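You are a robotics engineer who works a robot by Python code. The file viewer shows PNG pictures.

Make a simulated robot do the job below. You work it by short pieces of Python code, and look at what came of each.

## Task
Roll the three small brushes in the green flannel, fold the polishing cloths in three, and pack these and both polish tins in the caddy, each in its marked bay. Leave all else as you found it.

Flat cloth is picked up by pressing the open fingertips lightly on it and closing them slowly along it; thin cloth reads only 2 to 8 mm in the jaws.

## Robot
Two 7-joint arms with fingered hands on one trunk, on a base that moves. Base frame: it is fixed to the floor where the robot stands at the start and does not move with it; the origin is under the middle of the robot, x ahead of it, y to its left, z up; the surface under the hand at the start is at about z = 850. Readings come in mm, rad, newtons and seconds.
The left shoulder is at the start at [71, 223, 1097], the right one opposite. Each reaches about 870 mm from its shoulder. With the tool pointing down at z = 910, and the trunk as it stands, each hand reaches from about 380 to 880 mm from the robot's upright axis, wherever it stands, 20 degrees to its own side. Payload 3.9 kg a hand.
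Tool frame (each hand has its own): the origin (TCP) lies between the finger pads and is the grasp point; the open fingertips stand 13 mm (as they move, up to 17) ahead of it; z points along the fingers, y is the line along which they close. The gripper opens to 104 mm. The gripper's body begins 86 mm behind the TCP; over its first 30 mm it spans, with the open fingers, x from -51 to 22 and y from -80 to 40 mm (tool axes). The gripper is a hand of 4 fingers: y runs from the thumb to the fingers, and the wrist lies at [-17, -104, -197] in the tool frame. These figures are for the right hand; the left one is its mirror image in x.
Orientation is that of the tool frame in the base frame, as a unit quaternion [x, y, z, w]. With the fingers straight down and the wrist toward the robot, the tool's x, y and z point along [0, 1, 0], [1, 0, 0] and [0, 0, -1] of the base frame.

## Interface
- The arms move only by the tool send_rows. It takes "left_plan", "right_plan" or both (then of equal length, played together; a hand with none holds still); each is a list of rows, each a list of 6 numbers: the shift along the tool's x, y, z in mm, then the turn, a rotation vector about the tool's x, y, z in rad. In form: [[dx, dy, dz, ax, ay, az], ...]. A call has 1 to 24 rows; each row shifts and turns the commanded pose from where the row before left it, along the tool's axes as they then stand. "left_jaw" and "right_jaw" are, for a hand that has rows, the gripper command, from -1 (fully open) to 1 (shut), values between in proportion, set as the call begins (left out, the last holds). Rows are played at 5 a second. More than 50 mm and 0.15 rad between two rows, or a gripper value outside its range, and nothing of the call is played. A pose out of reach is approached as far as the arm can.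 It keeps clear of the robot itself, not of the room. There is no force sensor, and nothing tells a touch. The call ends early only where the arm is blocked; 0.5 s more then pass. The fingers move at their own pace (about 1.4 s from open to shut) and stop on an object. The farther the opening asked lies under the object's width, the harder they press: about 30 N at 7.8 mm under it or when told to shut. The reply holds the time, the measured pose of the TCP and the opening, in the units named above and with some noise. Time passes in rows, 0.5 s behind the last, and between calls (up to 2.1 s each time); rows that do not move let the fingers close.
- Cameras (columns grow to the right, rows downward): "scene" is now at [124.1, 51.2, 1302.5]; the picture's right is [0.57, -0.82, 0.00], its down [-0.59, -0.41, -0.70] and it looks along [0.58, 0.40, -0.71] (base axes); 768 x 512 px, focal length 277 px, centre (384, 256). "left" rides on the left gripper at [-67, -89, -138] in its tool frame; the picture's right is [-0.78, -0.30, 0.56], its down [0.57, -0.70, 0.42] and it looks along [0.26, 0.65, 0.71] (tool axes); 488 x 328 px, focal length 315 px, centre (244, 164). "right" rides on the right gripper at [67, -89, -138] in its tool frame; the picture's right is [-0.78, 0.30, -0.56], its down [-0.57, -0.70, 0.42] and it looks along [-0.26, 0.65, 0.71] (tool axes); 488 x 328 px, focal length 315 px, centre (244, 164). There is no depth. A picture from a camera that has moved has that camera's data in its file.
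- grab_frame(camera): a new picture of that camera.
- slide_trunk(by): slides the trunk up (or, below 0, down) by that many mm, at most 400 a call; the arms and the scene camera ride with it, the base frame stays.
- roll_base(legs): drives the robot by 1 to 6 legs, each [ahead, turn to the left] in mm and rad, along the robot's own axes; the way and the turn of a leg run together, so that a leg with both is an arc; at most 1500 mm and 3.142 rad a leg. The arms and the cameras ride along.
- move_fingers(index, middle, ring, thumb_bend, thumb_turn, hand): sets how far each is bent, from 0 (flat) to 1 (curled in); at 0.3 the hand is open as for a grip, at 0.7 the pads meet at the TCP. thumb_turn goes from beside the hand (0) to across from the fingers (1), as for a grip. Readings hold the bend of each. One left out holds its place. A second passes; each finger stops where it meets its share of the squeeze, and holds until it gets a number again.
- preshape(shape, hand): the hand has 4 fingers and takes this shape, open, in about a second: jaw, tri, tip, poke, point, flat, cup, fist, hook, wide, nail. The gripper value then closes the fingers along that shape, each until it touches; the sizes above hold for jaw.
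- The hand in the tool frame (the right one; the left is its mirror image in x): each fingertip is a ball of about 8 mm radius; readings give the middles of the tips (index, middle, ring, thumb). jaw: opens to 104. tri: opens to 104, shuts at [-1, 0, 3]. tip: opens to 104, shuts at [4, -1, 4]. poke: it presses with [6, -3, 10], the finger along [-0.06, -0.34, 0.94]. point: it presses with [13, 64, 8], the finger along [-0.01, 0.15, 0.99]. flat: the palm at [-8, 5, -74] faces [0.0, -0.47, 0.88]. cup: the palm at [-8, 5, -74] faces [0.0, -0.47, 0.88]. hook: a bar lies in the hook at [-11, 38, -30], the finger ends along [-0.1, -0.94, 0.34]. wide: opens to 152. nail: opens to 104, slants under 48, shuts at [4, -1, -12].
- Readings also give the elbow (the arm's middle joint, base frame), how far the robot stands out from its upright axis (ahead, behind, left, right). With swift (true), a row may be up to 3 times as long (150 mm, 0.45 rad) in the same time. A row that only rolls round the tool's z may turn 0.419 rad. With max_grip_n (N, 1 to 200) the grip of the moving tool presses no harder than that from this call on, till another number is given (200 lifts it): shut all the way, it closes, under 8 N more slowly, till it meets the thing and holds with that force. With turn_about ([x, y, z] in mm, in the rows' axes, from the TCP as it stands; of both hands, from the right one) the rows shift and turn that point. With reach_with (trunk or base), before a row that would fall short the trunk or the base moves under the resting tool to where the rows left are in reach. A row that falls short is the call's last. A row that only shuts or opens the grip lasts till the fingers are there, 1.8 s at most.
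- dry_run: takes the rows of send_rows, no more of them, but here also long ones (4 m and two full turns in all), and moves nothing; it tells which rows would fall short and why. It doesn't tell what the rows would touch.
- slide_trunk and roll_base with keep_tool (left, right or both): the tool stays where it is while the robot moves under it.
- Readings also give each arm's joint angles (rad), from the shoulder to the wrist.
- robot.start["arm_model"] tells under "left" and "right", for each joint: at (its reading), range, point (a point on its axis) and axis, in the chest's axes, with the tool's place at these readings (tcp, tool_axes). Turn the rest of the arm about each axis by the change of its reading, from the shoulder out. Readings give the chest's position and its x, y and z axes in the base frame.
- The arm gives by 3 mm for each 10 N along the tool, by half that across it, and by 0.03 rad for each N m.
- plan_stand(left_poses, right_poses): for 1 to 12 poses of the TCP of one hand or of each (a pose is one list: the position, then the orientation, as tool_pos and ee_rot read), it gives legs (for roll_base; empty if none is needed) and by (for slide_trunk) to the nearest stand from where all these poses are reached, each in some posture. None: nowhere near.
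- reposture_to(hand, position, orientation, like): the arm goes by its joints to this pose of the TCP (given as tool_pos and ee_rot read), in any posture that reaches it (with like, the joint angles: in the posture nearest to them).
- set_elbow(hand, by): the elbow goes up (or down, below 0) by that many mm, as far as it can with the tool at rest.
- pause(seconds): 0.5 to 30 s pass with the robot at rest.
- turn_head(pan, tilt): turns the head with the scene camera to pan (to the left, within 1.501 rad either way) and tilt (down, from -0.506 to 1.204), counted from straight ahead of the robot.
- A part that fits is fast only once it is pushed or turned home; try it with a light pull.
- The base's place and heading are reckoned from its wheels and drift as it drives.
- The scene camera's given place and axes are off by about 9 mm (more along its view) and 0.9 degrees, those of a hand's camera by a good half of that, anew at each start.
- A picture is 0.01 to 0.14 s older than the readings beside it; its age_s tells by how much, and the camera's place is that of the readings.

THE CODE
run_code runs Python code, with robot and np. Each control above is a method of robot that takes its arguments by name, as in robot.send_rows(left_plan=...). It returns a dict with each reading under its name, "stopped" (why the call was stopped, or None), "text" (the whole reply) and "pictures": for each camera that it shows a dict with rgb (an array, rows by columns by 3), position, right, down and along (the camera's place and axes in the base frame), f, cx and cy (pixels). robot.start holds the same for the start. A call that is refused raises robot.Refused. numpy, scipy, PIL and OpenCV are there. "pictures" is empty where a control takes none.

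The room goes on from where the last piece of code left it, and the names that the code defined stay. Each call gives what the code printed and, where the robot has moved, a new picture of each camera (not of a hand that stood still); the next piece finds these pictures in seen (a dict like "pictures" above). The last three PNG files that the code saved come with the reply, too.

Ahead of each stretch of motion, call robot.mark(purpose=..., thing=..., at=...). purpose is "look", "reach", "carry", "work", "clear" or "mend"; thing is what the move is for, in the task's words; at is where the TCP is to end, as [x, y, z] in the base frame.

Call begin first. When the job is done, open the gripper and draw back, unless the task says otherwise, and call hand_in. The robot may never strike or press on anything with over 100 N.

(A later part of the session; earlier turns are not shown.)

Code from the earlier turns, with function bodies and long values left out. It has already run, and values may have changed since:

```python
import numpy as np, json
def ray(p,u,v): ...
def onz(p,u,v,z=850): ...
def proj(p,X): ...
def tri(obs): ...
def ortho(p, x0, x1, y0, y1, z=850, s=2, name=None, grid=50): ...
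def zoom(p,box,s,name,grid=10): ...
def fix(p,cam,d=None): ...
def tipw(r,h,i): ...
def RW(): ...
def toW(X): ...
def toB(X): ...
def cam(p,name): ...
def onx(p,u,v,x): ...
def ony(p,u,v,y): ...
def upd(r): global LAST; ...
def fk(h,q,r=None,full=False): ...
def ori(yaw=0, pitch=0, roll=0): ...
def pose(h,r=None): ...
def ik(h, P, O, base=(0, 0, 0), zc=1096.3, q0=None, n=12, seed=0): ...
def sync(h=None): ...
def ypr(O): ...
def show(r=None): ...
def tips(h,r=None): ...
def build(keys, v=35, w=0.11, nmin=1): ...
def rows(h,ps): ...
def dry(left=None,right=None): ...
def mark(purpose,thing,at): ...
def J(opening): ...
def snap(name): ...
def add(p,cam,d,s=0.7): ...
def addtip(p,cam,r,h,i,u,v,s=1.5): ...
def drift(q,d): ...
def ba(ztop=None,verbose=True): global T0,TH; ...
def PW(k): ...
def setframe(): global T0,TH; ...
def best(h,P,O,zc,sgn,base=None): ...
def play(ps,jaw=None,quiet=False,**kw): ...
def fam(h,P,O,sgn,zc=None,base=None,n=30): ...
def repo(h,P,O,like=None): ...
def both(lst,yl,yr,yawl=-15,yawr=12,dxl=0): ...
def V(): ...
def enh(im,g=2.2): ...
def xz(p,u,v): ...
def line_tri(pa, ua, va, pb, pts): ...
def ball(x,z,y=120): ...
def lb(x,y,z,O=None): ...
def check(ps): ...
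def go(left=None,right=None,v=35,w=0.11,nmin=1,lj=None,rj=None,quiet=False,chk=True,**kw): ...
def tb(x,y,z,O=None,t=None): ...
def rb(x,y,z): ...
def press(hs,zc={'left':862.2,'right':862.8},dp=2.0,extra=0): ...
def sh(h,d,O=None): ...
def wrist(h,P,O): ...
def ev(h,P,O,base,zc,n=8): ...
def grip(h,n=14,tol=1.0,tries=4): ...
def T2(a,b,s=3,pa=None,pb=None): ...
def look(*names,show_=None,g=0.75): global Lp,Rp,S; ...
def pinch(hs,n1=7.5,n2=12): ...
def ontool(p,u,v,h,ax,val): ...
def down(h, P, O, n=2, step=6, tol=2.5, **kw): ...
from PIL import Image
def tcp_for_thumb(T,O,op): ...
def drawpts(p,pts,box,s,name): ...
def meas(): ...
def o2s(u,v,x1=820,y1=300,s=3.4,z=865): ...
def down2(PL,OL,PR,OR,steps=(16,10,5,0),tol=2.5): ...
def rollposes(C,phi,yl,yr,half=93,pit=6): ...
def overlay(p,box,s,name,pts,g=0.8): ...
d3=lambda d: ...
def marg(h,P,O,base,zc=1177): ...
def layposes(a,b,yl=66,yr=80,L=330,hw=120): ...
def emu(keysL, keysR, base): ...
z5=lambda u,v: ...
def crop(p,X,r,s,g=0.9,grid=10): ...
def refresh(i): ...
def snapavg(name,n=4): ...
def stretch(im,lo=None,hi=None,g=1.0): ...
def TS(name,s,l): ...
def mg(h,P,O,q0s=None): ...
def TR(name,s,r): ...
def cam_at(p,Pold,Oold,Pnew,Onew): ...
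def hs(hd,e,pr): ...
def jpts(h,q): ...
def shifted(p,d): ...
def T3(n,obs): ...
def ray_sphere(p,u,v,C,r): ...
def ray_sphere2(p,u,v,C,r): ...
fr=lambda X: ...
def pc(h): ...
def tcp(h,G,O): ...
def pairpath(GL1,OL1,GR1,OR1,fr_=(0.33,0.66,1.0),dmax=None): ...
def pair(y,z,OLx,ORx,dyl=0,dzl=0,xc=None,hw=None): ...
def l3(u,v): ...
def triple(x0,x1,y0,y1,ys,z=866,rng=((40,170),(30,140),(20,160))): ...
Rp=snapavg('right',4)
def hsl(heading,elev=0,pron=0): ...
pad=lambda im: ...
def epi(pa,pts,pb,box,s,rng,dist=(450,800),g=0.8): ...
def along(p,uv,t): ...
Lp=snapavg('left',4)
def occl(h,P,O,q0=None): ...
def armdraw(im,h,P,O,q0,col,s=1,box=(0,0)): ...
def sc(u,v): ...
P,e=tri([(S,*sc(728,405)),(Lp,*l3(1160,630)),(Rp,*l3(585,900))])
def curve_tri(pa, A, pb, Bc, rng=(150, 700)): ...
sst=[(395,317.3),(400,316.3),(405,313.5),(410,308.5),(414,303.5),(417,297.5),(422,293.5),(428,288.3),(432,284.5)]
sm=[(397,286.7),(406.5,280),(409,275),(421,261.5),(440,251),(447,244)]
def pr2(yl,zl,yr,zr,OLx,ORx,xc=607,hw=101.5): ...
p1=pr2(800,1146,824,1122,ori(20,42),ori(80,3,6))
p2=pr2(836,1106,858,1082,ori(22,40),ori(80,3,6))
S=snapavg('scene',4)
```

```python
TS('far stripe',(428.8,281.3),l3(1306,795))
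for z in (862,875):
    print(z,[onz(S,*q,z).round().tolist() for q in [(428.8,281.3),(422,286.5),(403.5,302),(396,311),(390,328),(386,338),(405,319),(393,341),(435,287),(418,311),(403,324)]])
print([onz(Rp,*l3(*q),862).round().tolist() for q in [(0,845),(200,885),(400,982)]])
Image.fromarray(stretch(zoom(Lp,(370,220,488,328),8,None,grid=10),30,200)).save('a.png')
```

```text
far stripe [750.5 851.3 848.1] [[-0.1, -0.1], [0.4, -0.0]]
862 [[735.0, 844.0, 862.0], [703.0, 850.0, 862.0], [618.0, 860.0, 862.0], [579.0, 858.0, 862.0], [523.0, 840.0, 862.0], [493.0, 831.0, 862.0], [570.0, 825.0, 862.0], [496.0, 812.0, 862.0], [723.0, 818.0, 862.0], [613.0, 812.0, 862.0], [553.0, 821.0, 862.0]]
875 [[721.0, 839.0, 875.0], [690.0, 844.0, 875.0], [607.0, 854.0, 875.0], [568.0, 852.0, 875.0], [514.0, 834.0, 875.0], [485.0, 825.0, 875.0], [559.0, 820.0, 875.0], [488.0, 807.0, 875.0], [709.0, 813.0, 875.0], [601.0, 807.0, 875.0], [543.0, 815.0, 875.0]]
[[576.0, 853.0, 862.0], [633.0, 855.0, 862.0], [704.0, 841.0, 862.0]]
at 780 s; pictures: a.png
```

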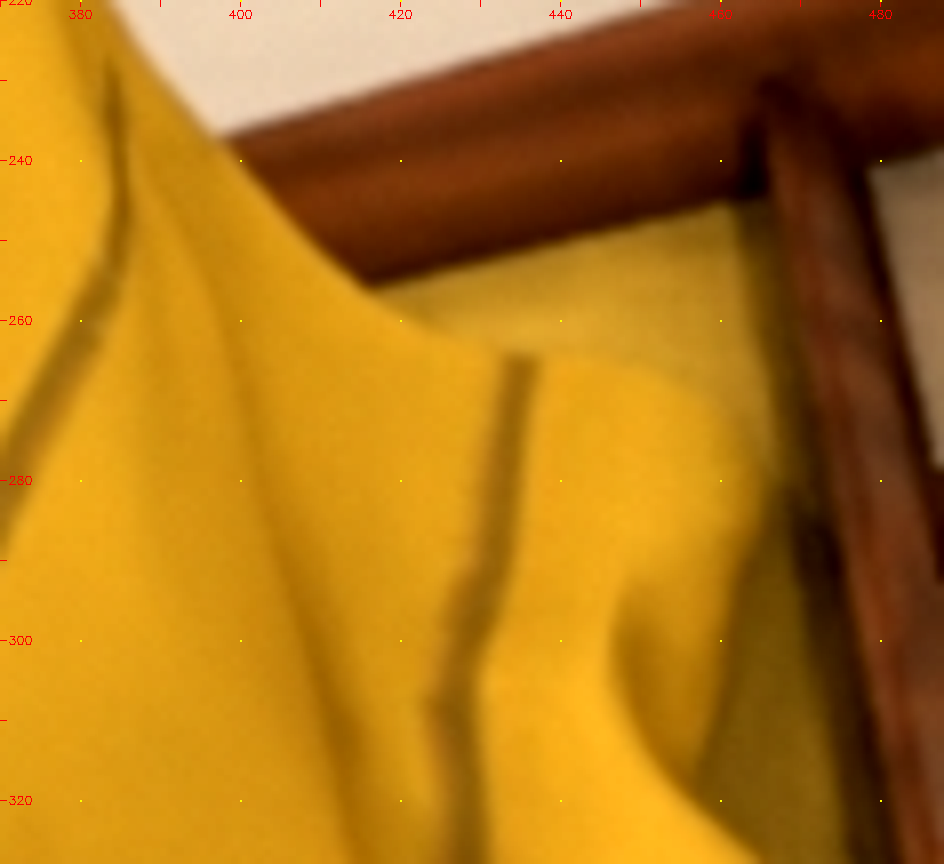

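```python
p2=pr2(884,1108,900,1084,ori(22,40),ori(80,3,6),xc=620)
go(left=[p2[0]],right=[p2[1]],v=9,w=0.05)
look('scene','left','right')
S=snapavg('scene',4)
Image.fromarray(stretch(zoom(S,(345,230,455,350),9,None,grid=10),50,220)).save('s.png')
```

```text
left [ 519.7  883.  1112.7] ypr [22.3 40.2  0.5] err [ 0.7  2.5 -1.1] open 0.0 tri bend [0.68, 0.71, 1.0, 0.7, 1.0] 
    q [ 1.25  0.51 -1.21  1.86  0.08 -0.98  1.34] elb [  10.  956. 1124.]
right [ 720.2  901.2 1089. ] ypr [79.9  3.1  6.4] err [-0.1  0.7 -0.3] open 0.2 tri bend [0.7, 0.71, 1.0, 0.7, 1.0] 
    q [ 1.82  1.29 -2.12  1.02 -0.43  0.84  2.43] elb [ 544.  496. 1297.]
t 781.5 base [ 41. 501.] 1.003 chest z 1177.6
at 782 s; pictures: scene, right, left, l.png, r.png, s.png
```

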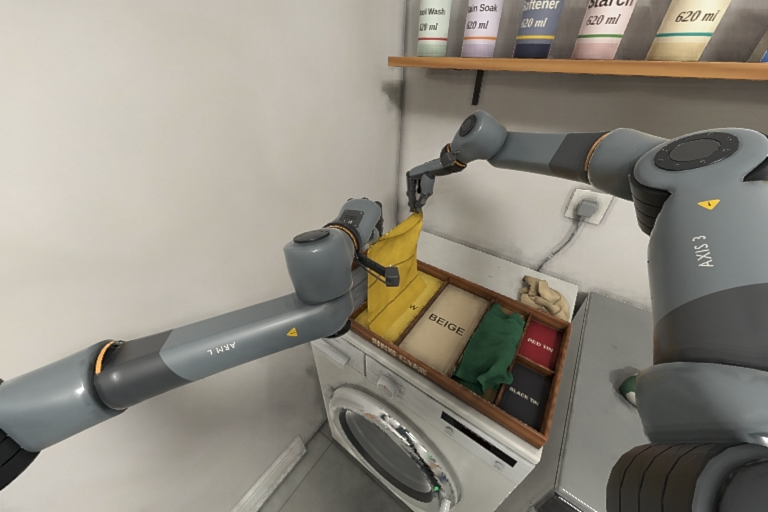

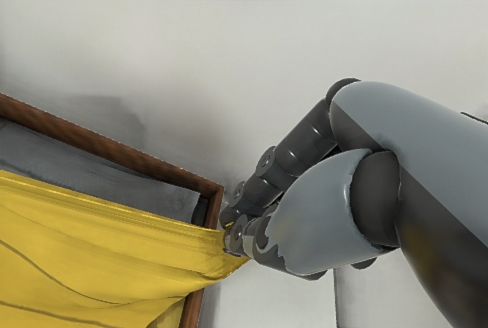

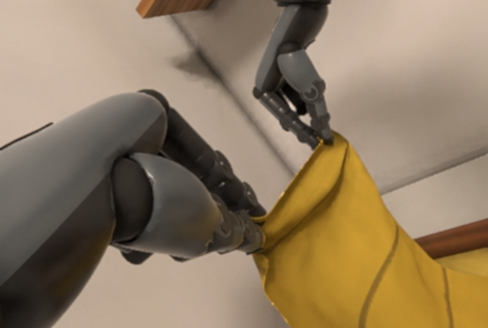

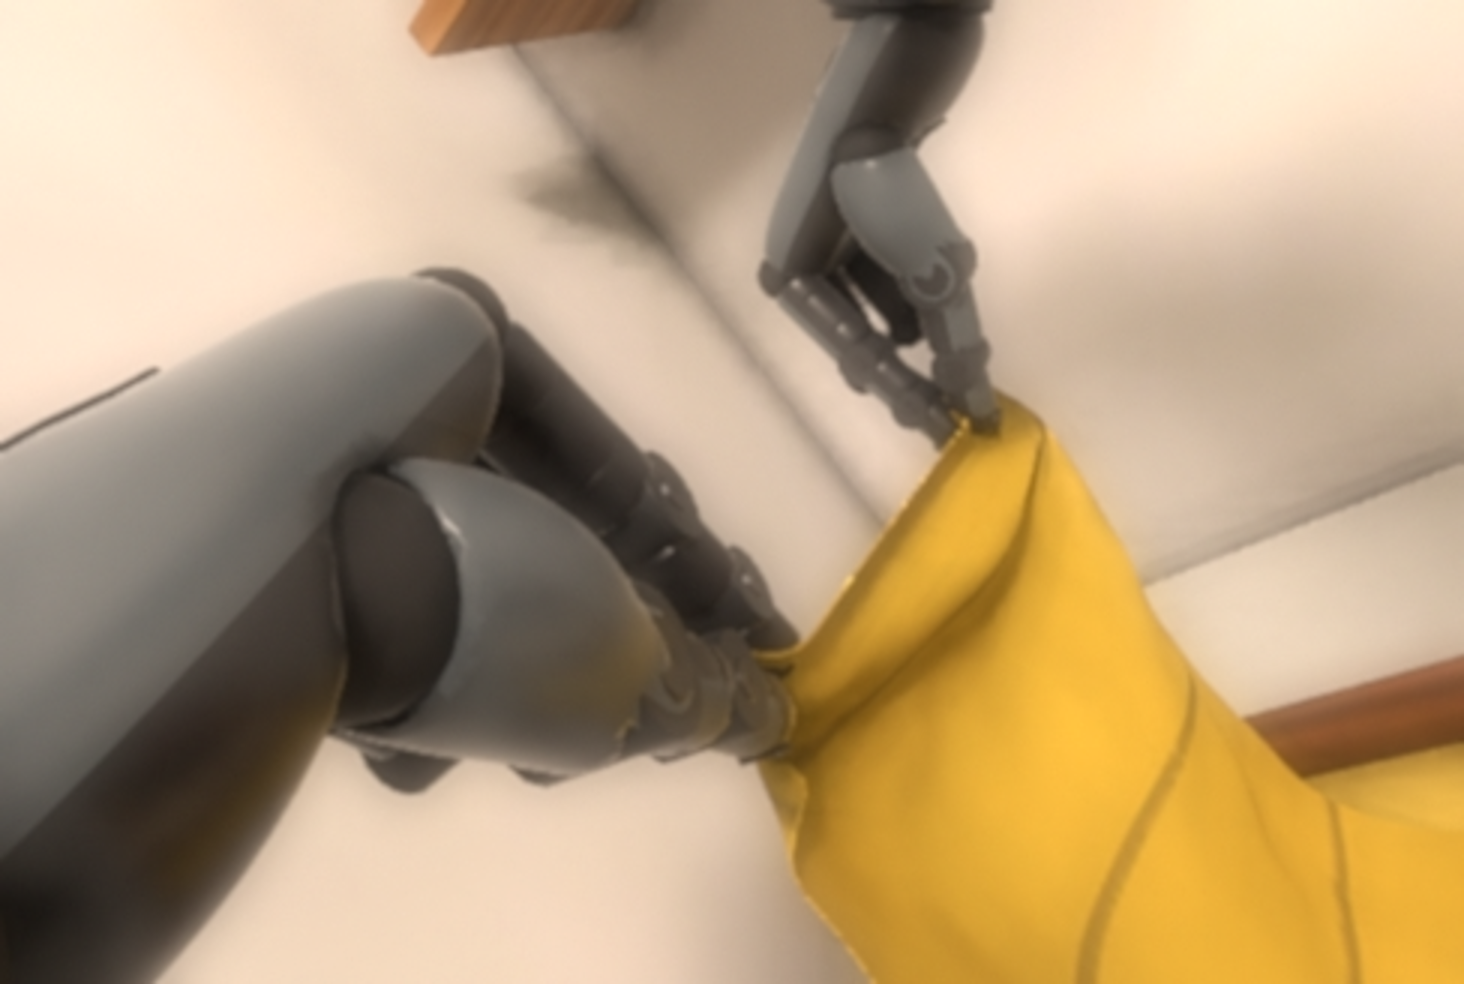

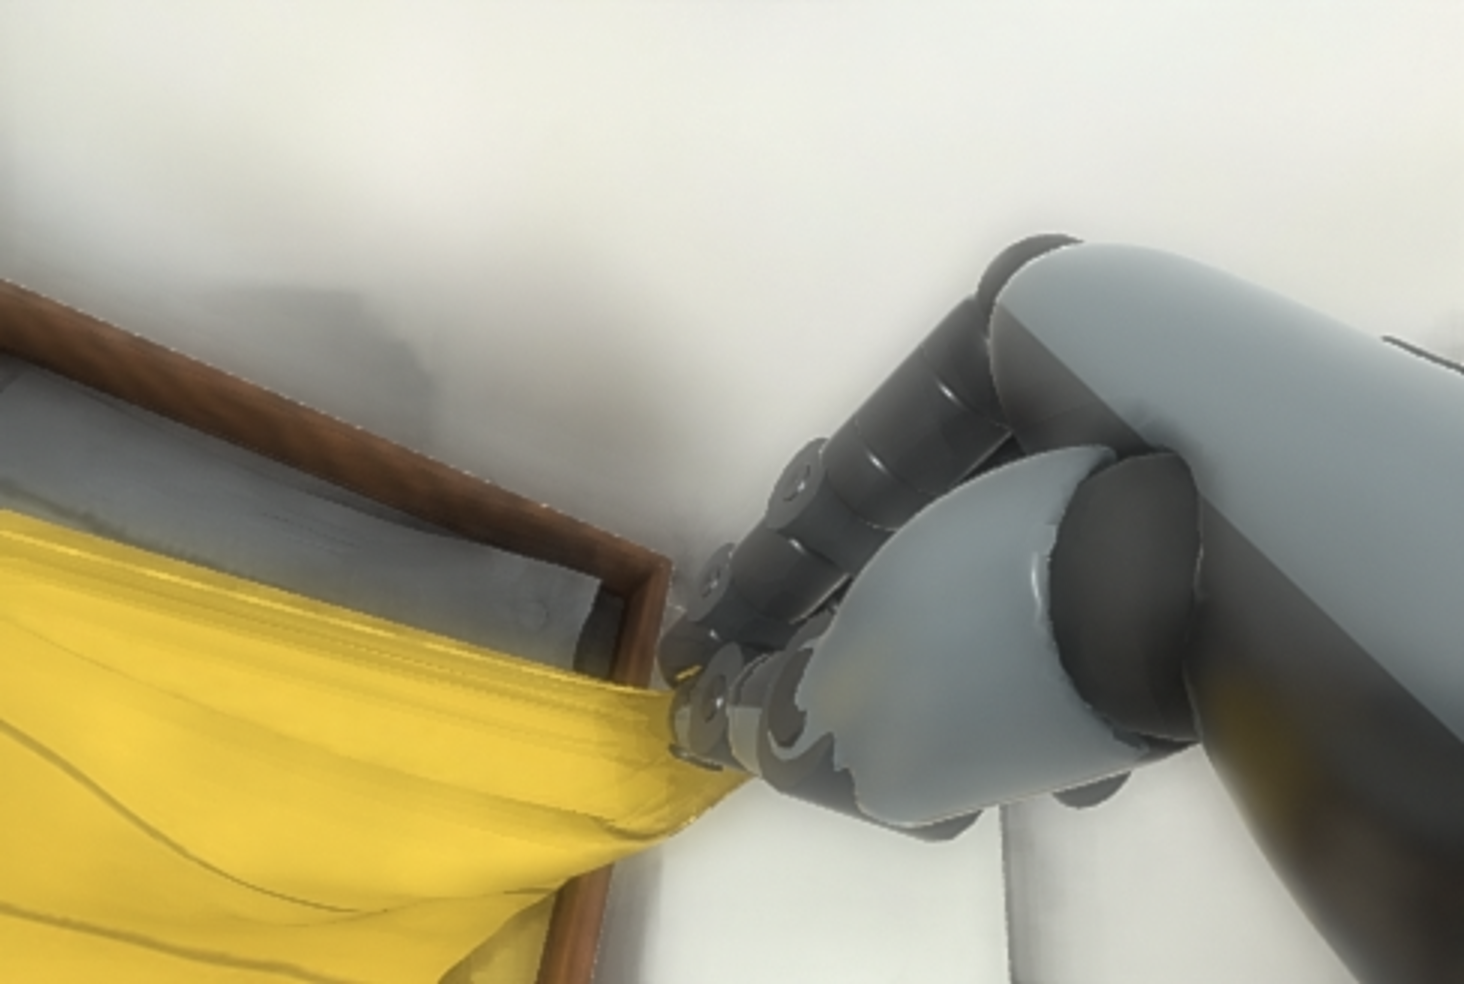

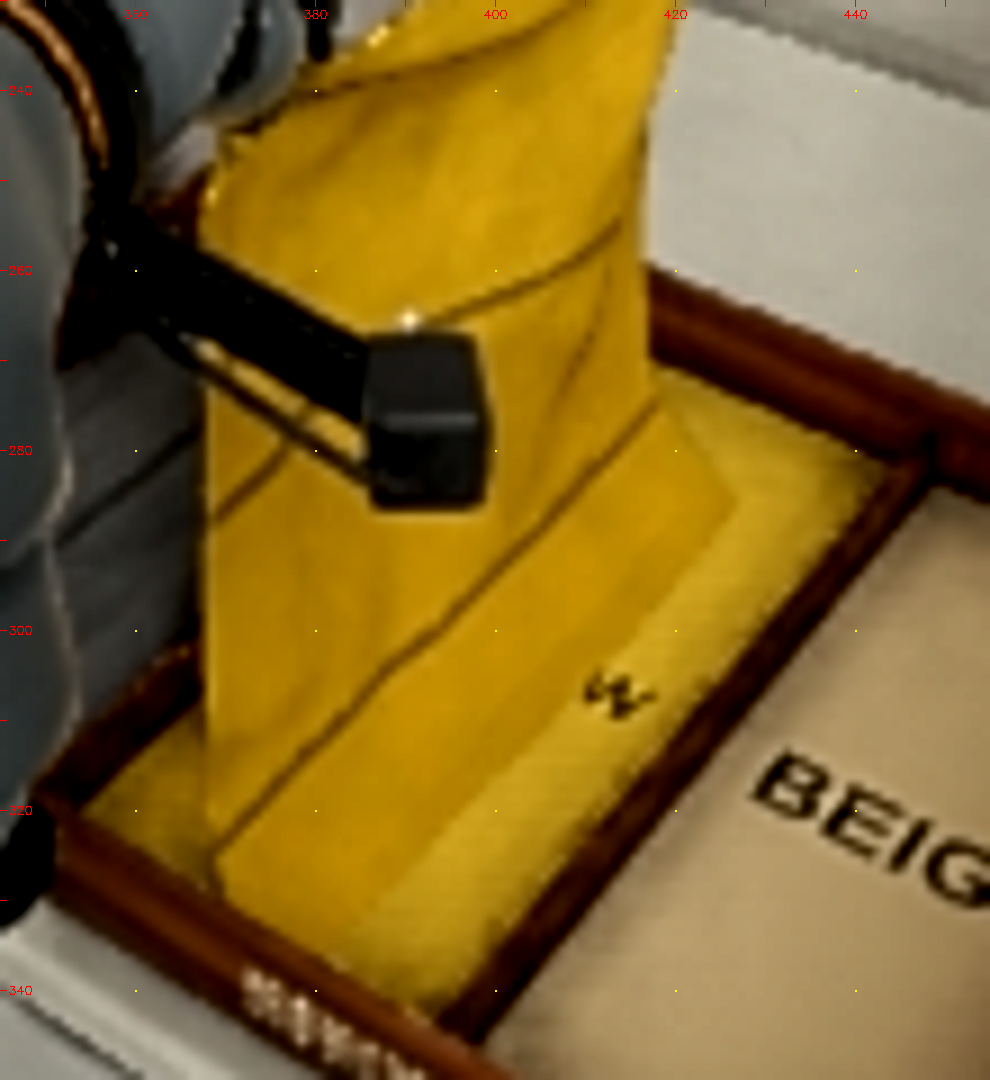

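```python
print([onz(S,*q,861).round().tolist() for q in [(427,285.3),(409,306),(383.5,333.5)]])
c=curve_tri(Rp,[l3(0,908),l3(150,940),l3(300,972)],S,[(369,325),(388,304),(405,289),(418,275)],(250,450))
TS('far stripe',(418.2,274.8),l3(1330,798))
print([onz(S,*q,z).round().tolist() for q in [(369,325)] for z in (865,875,885)])
```

```text
[[718.0, 841.0, 861.0], [616.0, 841.0, 861.0], [502.0, 844.0, 861.0]]
(0.0, 302.6666666666667) [600.9 876.8 882.5] 0.1
(50.0, 313.3333333333333) [640.  878.5 874.1] 0.2
(100.0, 324.0) [684.4 879.  873.4] 0.1
far stripe [747.3 887.1 859.2] [[0.0, -0.1], [0.3, 0.3]]
[[499.0, 886.0, 865.0], [493.0, 881.0, 875.0], [486.0, 875.0, 885.0]]
at 782 s; pictures: none, as the robot has not moved
```

```python
p2=pr2(852,1114,868,1090,ori(22,40),ori(80,3,6),xc=634)
go(left=[p2[0]],right=[p2[1]],v=7,w=0.05)
look('scene','left','right')
S=snapavg('scene',4)
Image.fromarray(stretch(zoom(S,(345,230,455,350),9,None,grid=10),50,220)).save('s.png')
```

```text
left [ 534.3  851.1 1117.7] ypr [22.4 40.2  0.6] err [ 1.4  2.6 -2.1] open 0.0 tri bend [0.68, 0.71, 1.0, 0.7, 1.0] 
    q [ 1.28  0.42 -1.22  1.84  0.08 -1.05  1.34] elb [  37.  944. 1124.]
right [ 734.2  870.3 1095.2] ypr [79.9  3.2  6.5] err [-0.1  1.7 -0.1] open 0.2 tri bend [0.7, 0.71, 1.0, 0.7, 1.0] 
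    q [ 1.82  1.37 -2.12  1.05 -0.44  0.87  2.4 ] elb [ 546.  471. 1295.]
t 783.5 base [ 41. 501.] 1.003 chest z 1177.5
at 784 s; pictures: scene, right, left, l.png, r.png, s.png
```

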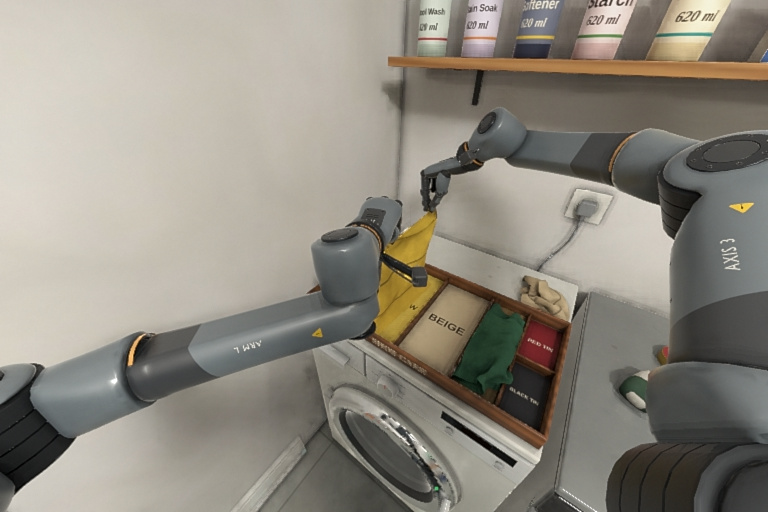

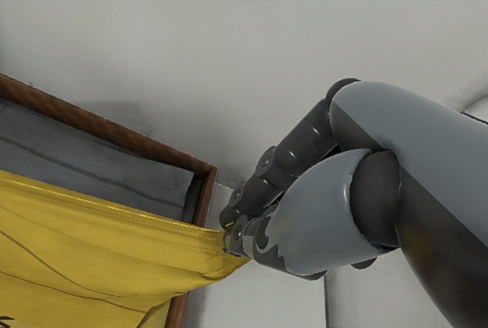

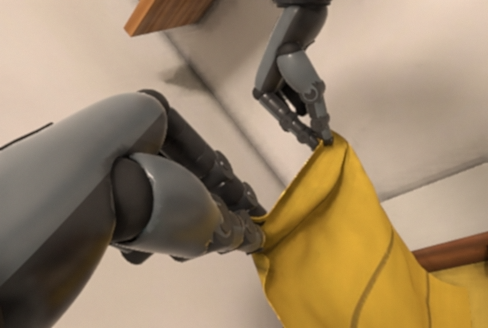

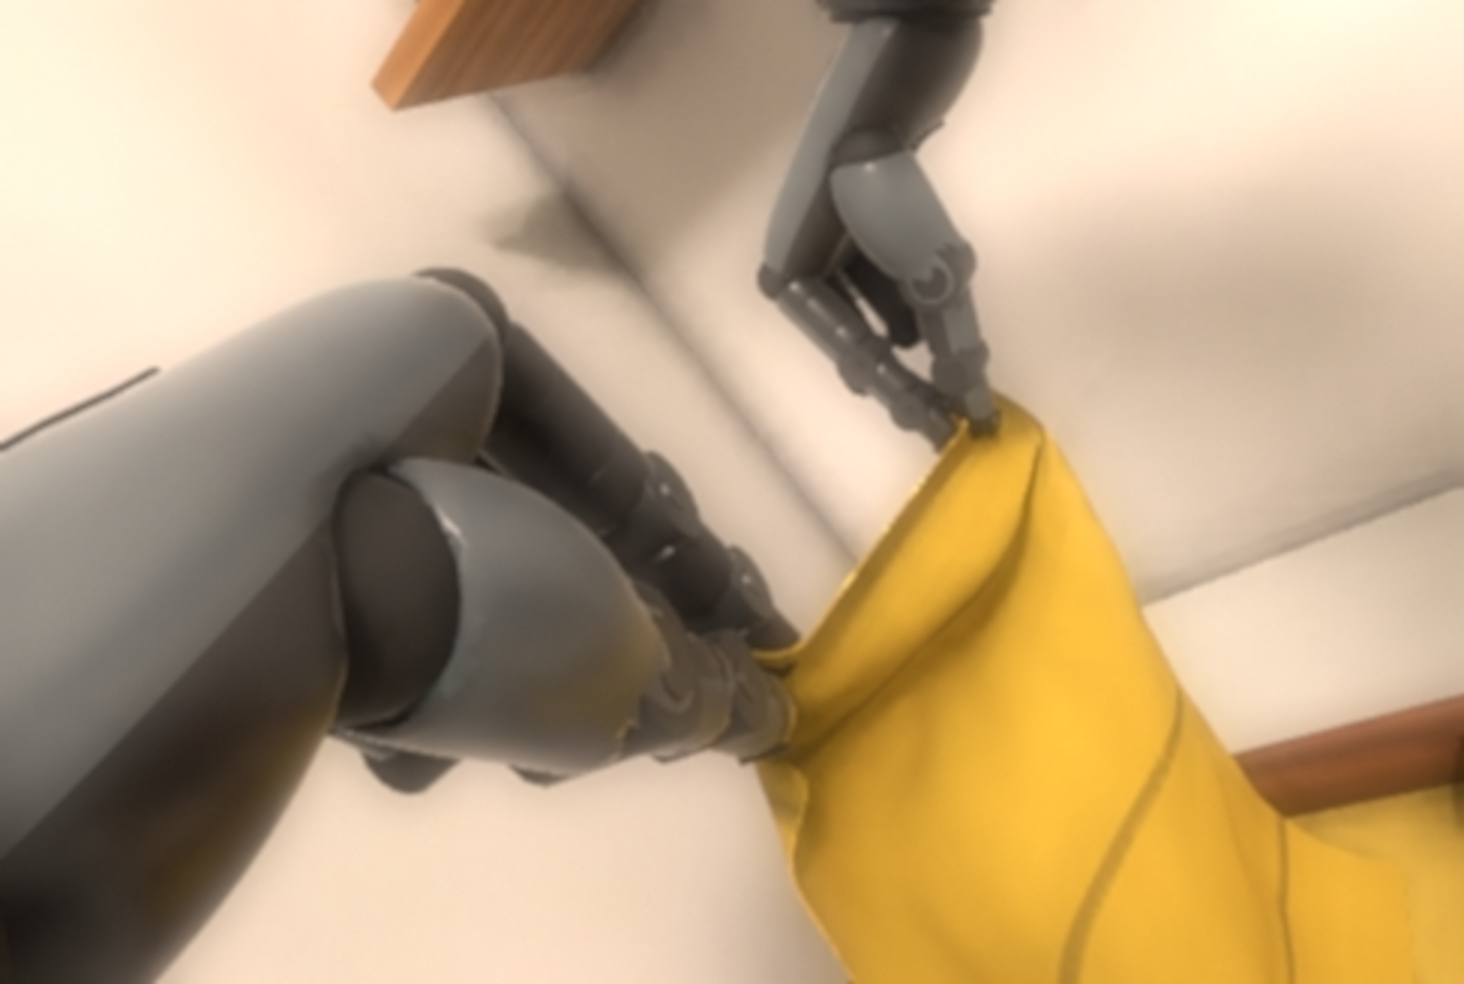

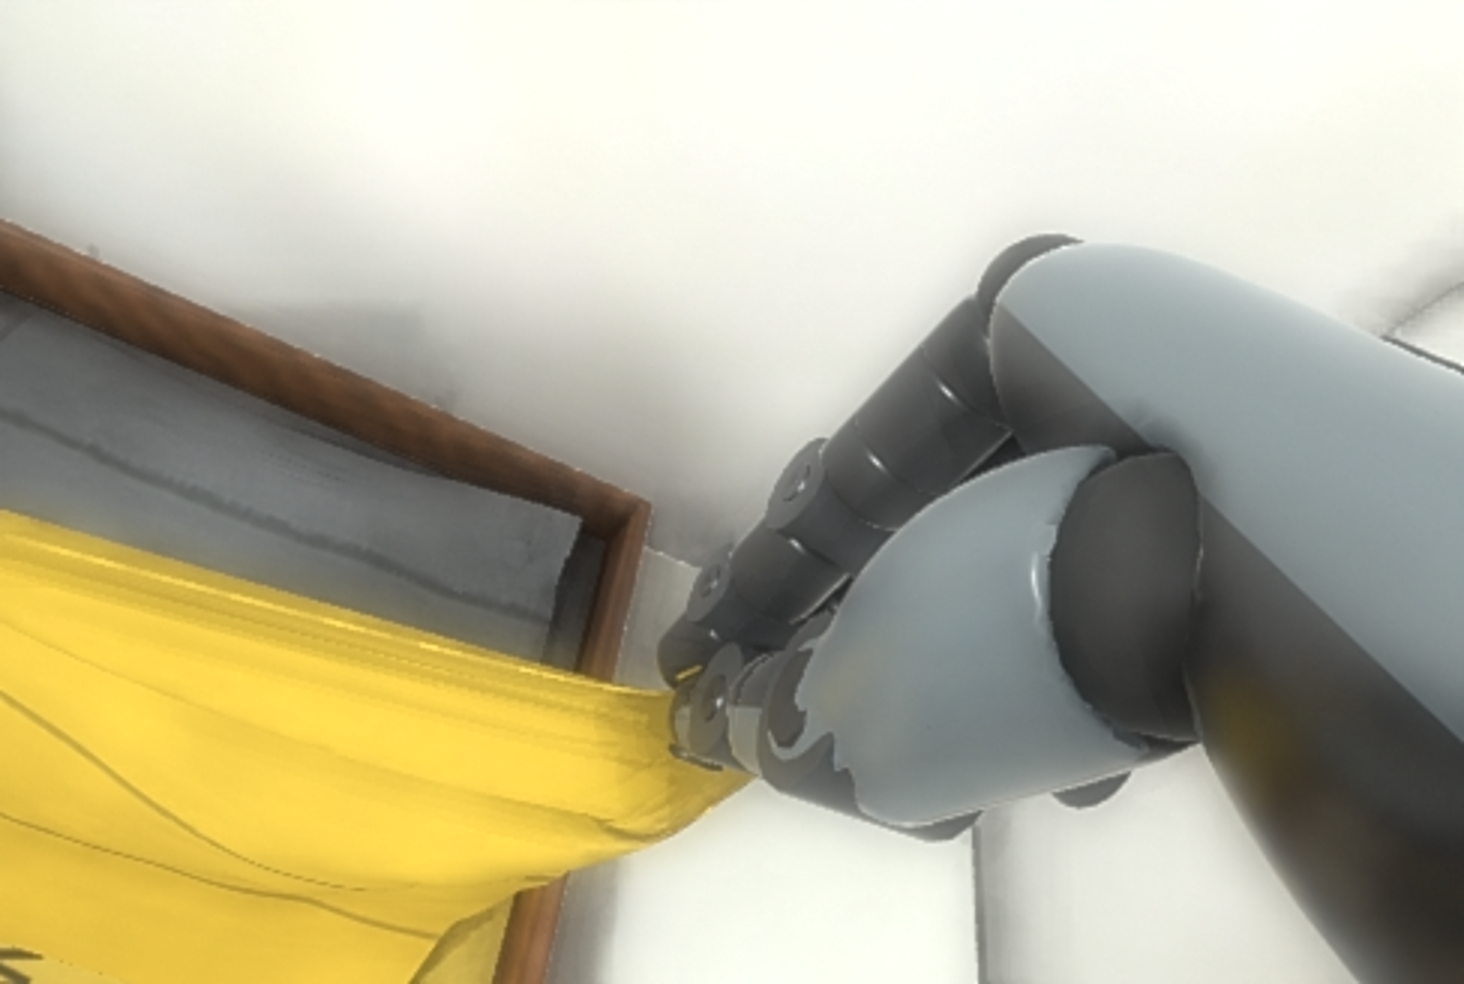

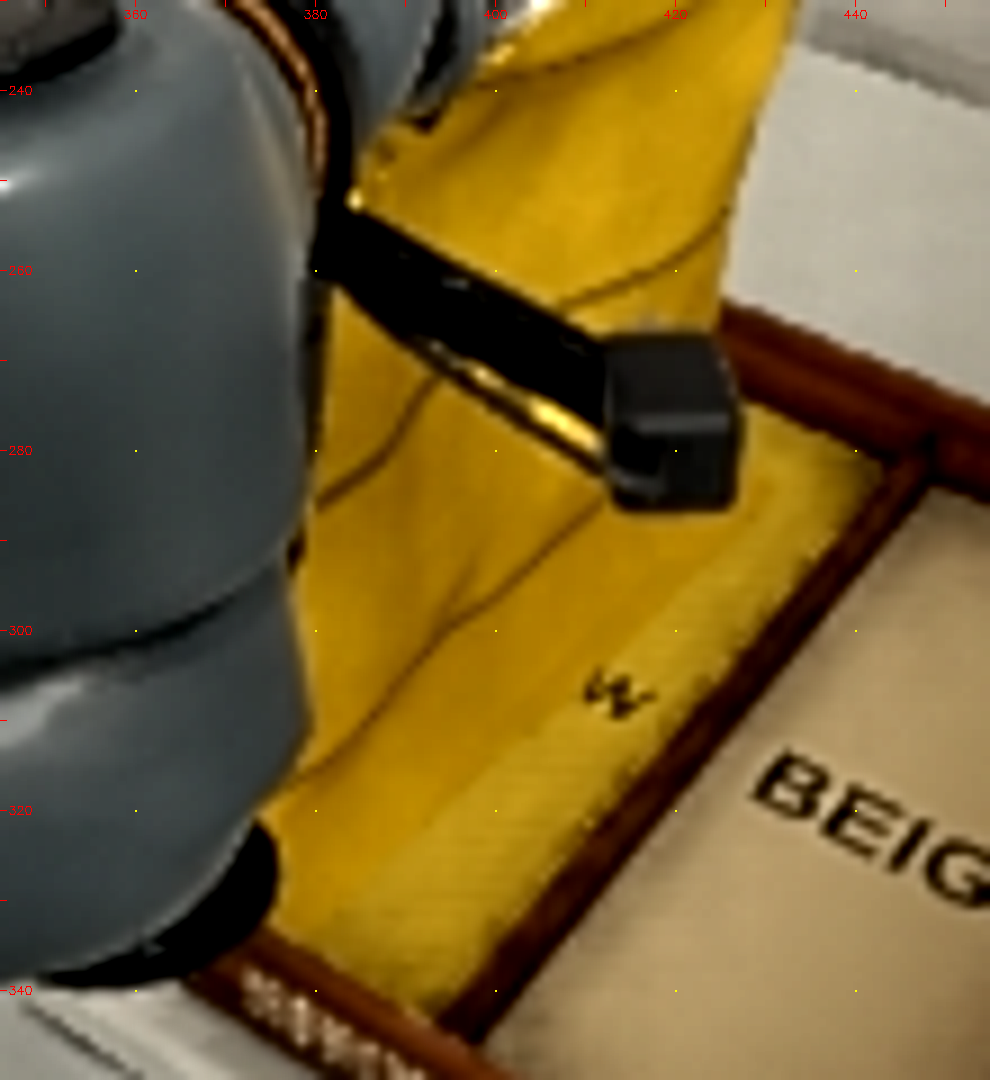

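```python
OLx,ORx=ori(20,42),ori(80,4,6)
ks=[pr2(830,1160,848,1138,OLx,ORx,xc=630),pr2(790,1172,810,1150,OLx,ORx,xc=628),pr2(756,1168,778,1146,OLx,ORx,xc=627)]
dry(left=[k[0] for k in ks],right=[k[1] for k in ks])
mark('mend','yellow polishing cloth',ks[-1][1][0])
go(left=[k[0] for k in ks],right=[k[1] for k in ks],v=11,w=0.05)
```

```text
every row is in reach
left [ 527.2  755.3 1170.5] ypr [20.3 42.1  0.5] err [ 1.5  2.8 -3.3] open 0.0 tri bend [0.68, 0.71, 1.0, 0.7, 1.0] 
    q [ 1.41  0.29 -1.2   1.93  0.12 -1.26  1.38] elb [  77.  924. 1151.]
right [ 728.6  779.8 1151.7] ypr [79.8  4.2  6.2] err [1.3 1.3 0.3] open 0.2 tri bend [0.7, 0.71, 1.0, 0.7, 1.0] 
    q [ 2.01  1.68 -2.12  1.26 -0.65  1.    2.46] elb [ 533.  382. 1307.]
t 787.0 base [ 41. 501.] 1.003 chest z 1177.3
at 787 s; pictures: scene, right, left
```

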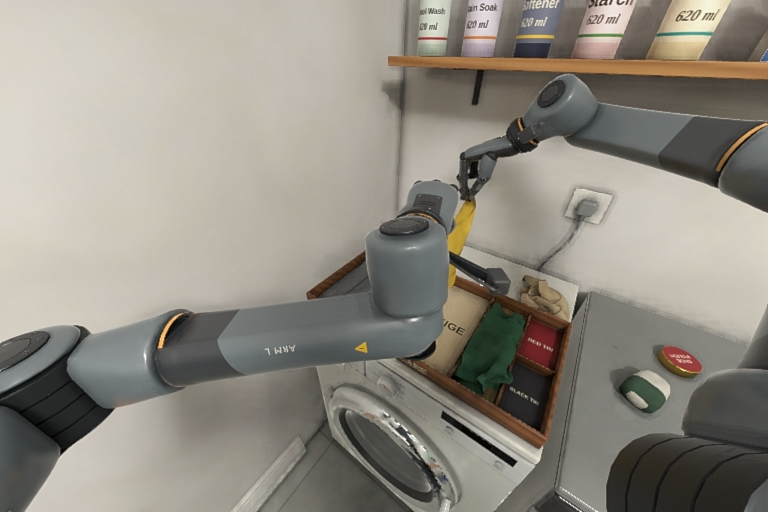

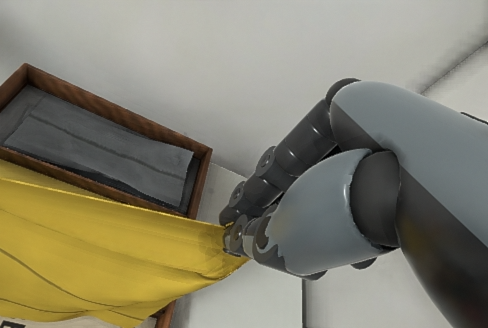

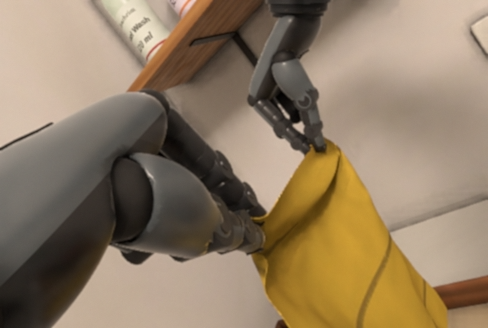

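```python
look('scene','left','right')
S=snapavg('scene',4)
Image.fromarray(stretch(zoom(S,(375,240,485,360),9,None,grid=10),50,220)).save('s.png')
for q in [(0,888),(110,938)]: pass
im=ortho(Rp,450,790,720,900,z=885,s=3,grid=50); Image.fromarray(im).save('o.png')
```

```text
at 789 s; pictures: r.png, s.png, o.png
```

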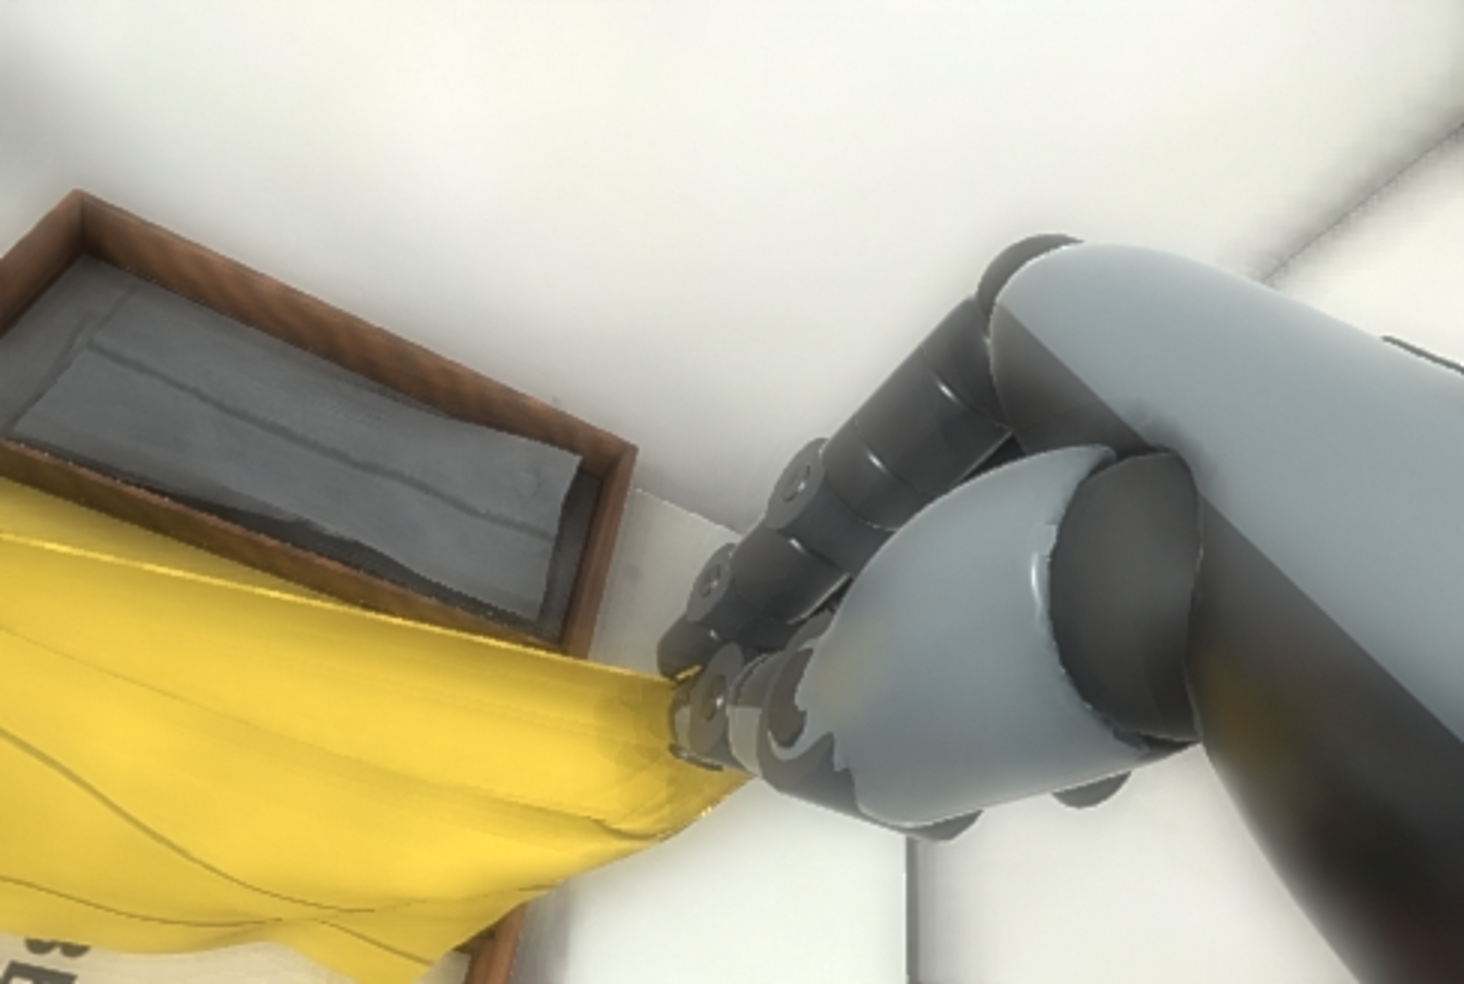

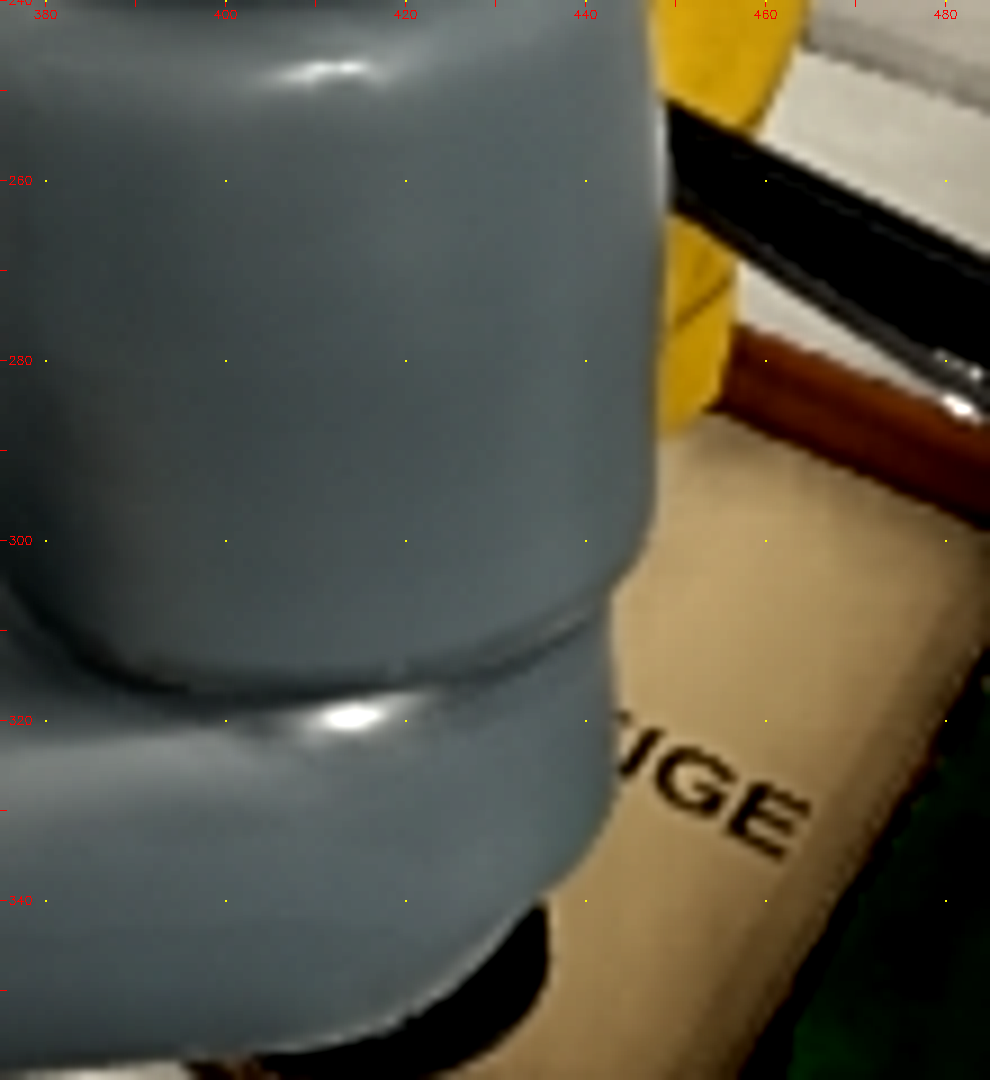

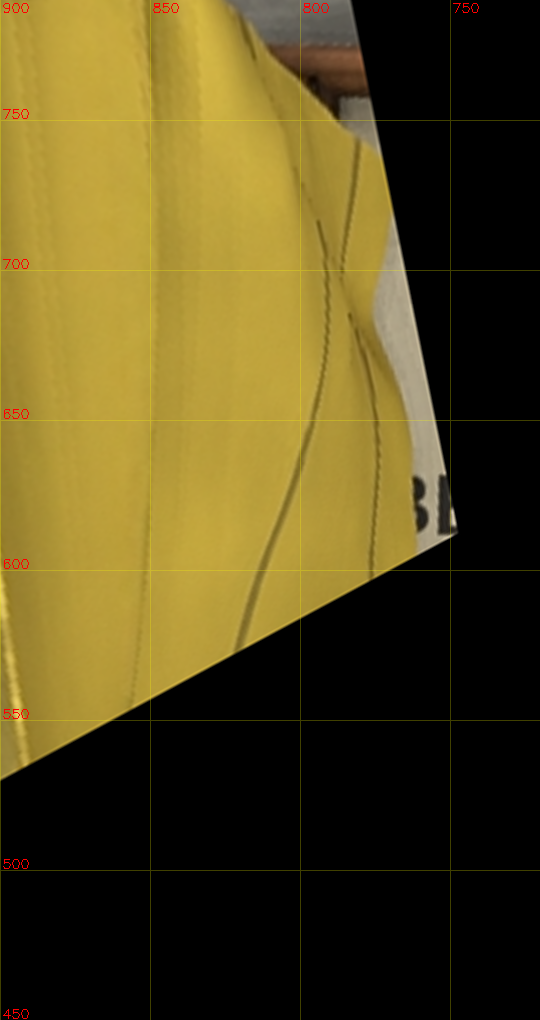

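```python
mark('work','yellow polishing cloth',(728,868,1090))
ks=[pr2(776,1145,798,1122,OLx,ORx,xc=627),pr2(808,1140,828,1116,OLx,ORx,xc=627),pr2(850,1112,868,1088,ori(20,40),ORx,xc=627)]
go(left=[k[0] for k in ks],right=[k[1] for k in ks],v=8,w=0.05)
look('scene','left','right')
S=snapavg('scene',4)
Image.fromarray(stretch(zoom(S,(345,230,455,350),9,None,grid=10),50,220)).save('s.png')
```

```text
left [ 526.1  848.8 1116.1] ypr [20.2 40.4  0.6] err [ 0.2  2.3 -1.7] open 0.0 tri bend [0.68, 0.71, 1.0, 0.7, 1.0] 
    q [ 1.29  0.46 -1.23  1.87  0.08 -1.    1.36] elb [  26.  952. 1129.]
right [ 726.7  870.  1092.9] ypr [79.8  4.1  6.2] err [-0.6  1.5 -0.5] open 0.2 tri bend [0.7, 0.71, 1.0, 0.7, 1.0] 
    q [ 1.85  1.4  -2.14  1.12 -0.45  0.83  2.41] elb [ 547.  463. 1302.]
t 792.8 base [ 41. 501.] 1.003 chest z 1177.6
at 793 s; pictures: scene, right, left, l.png, r.png, s.png
```

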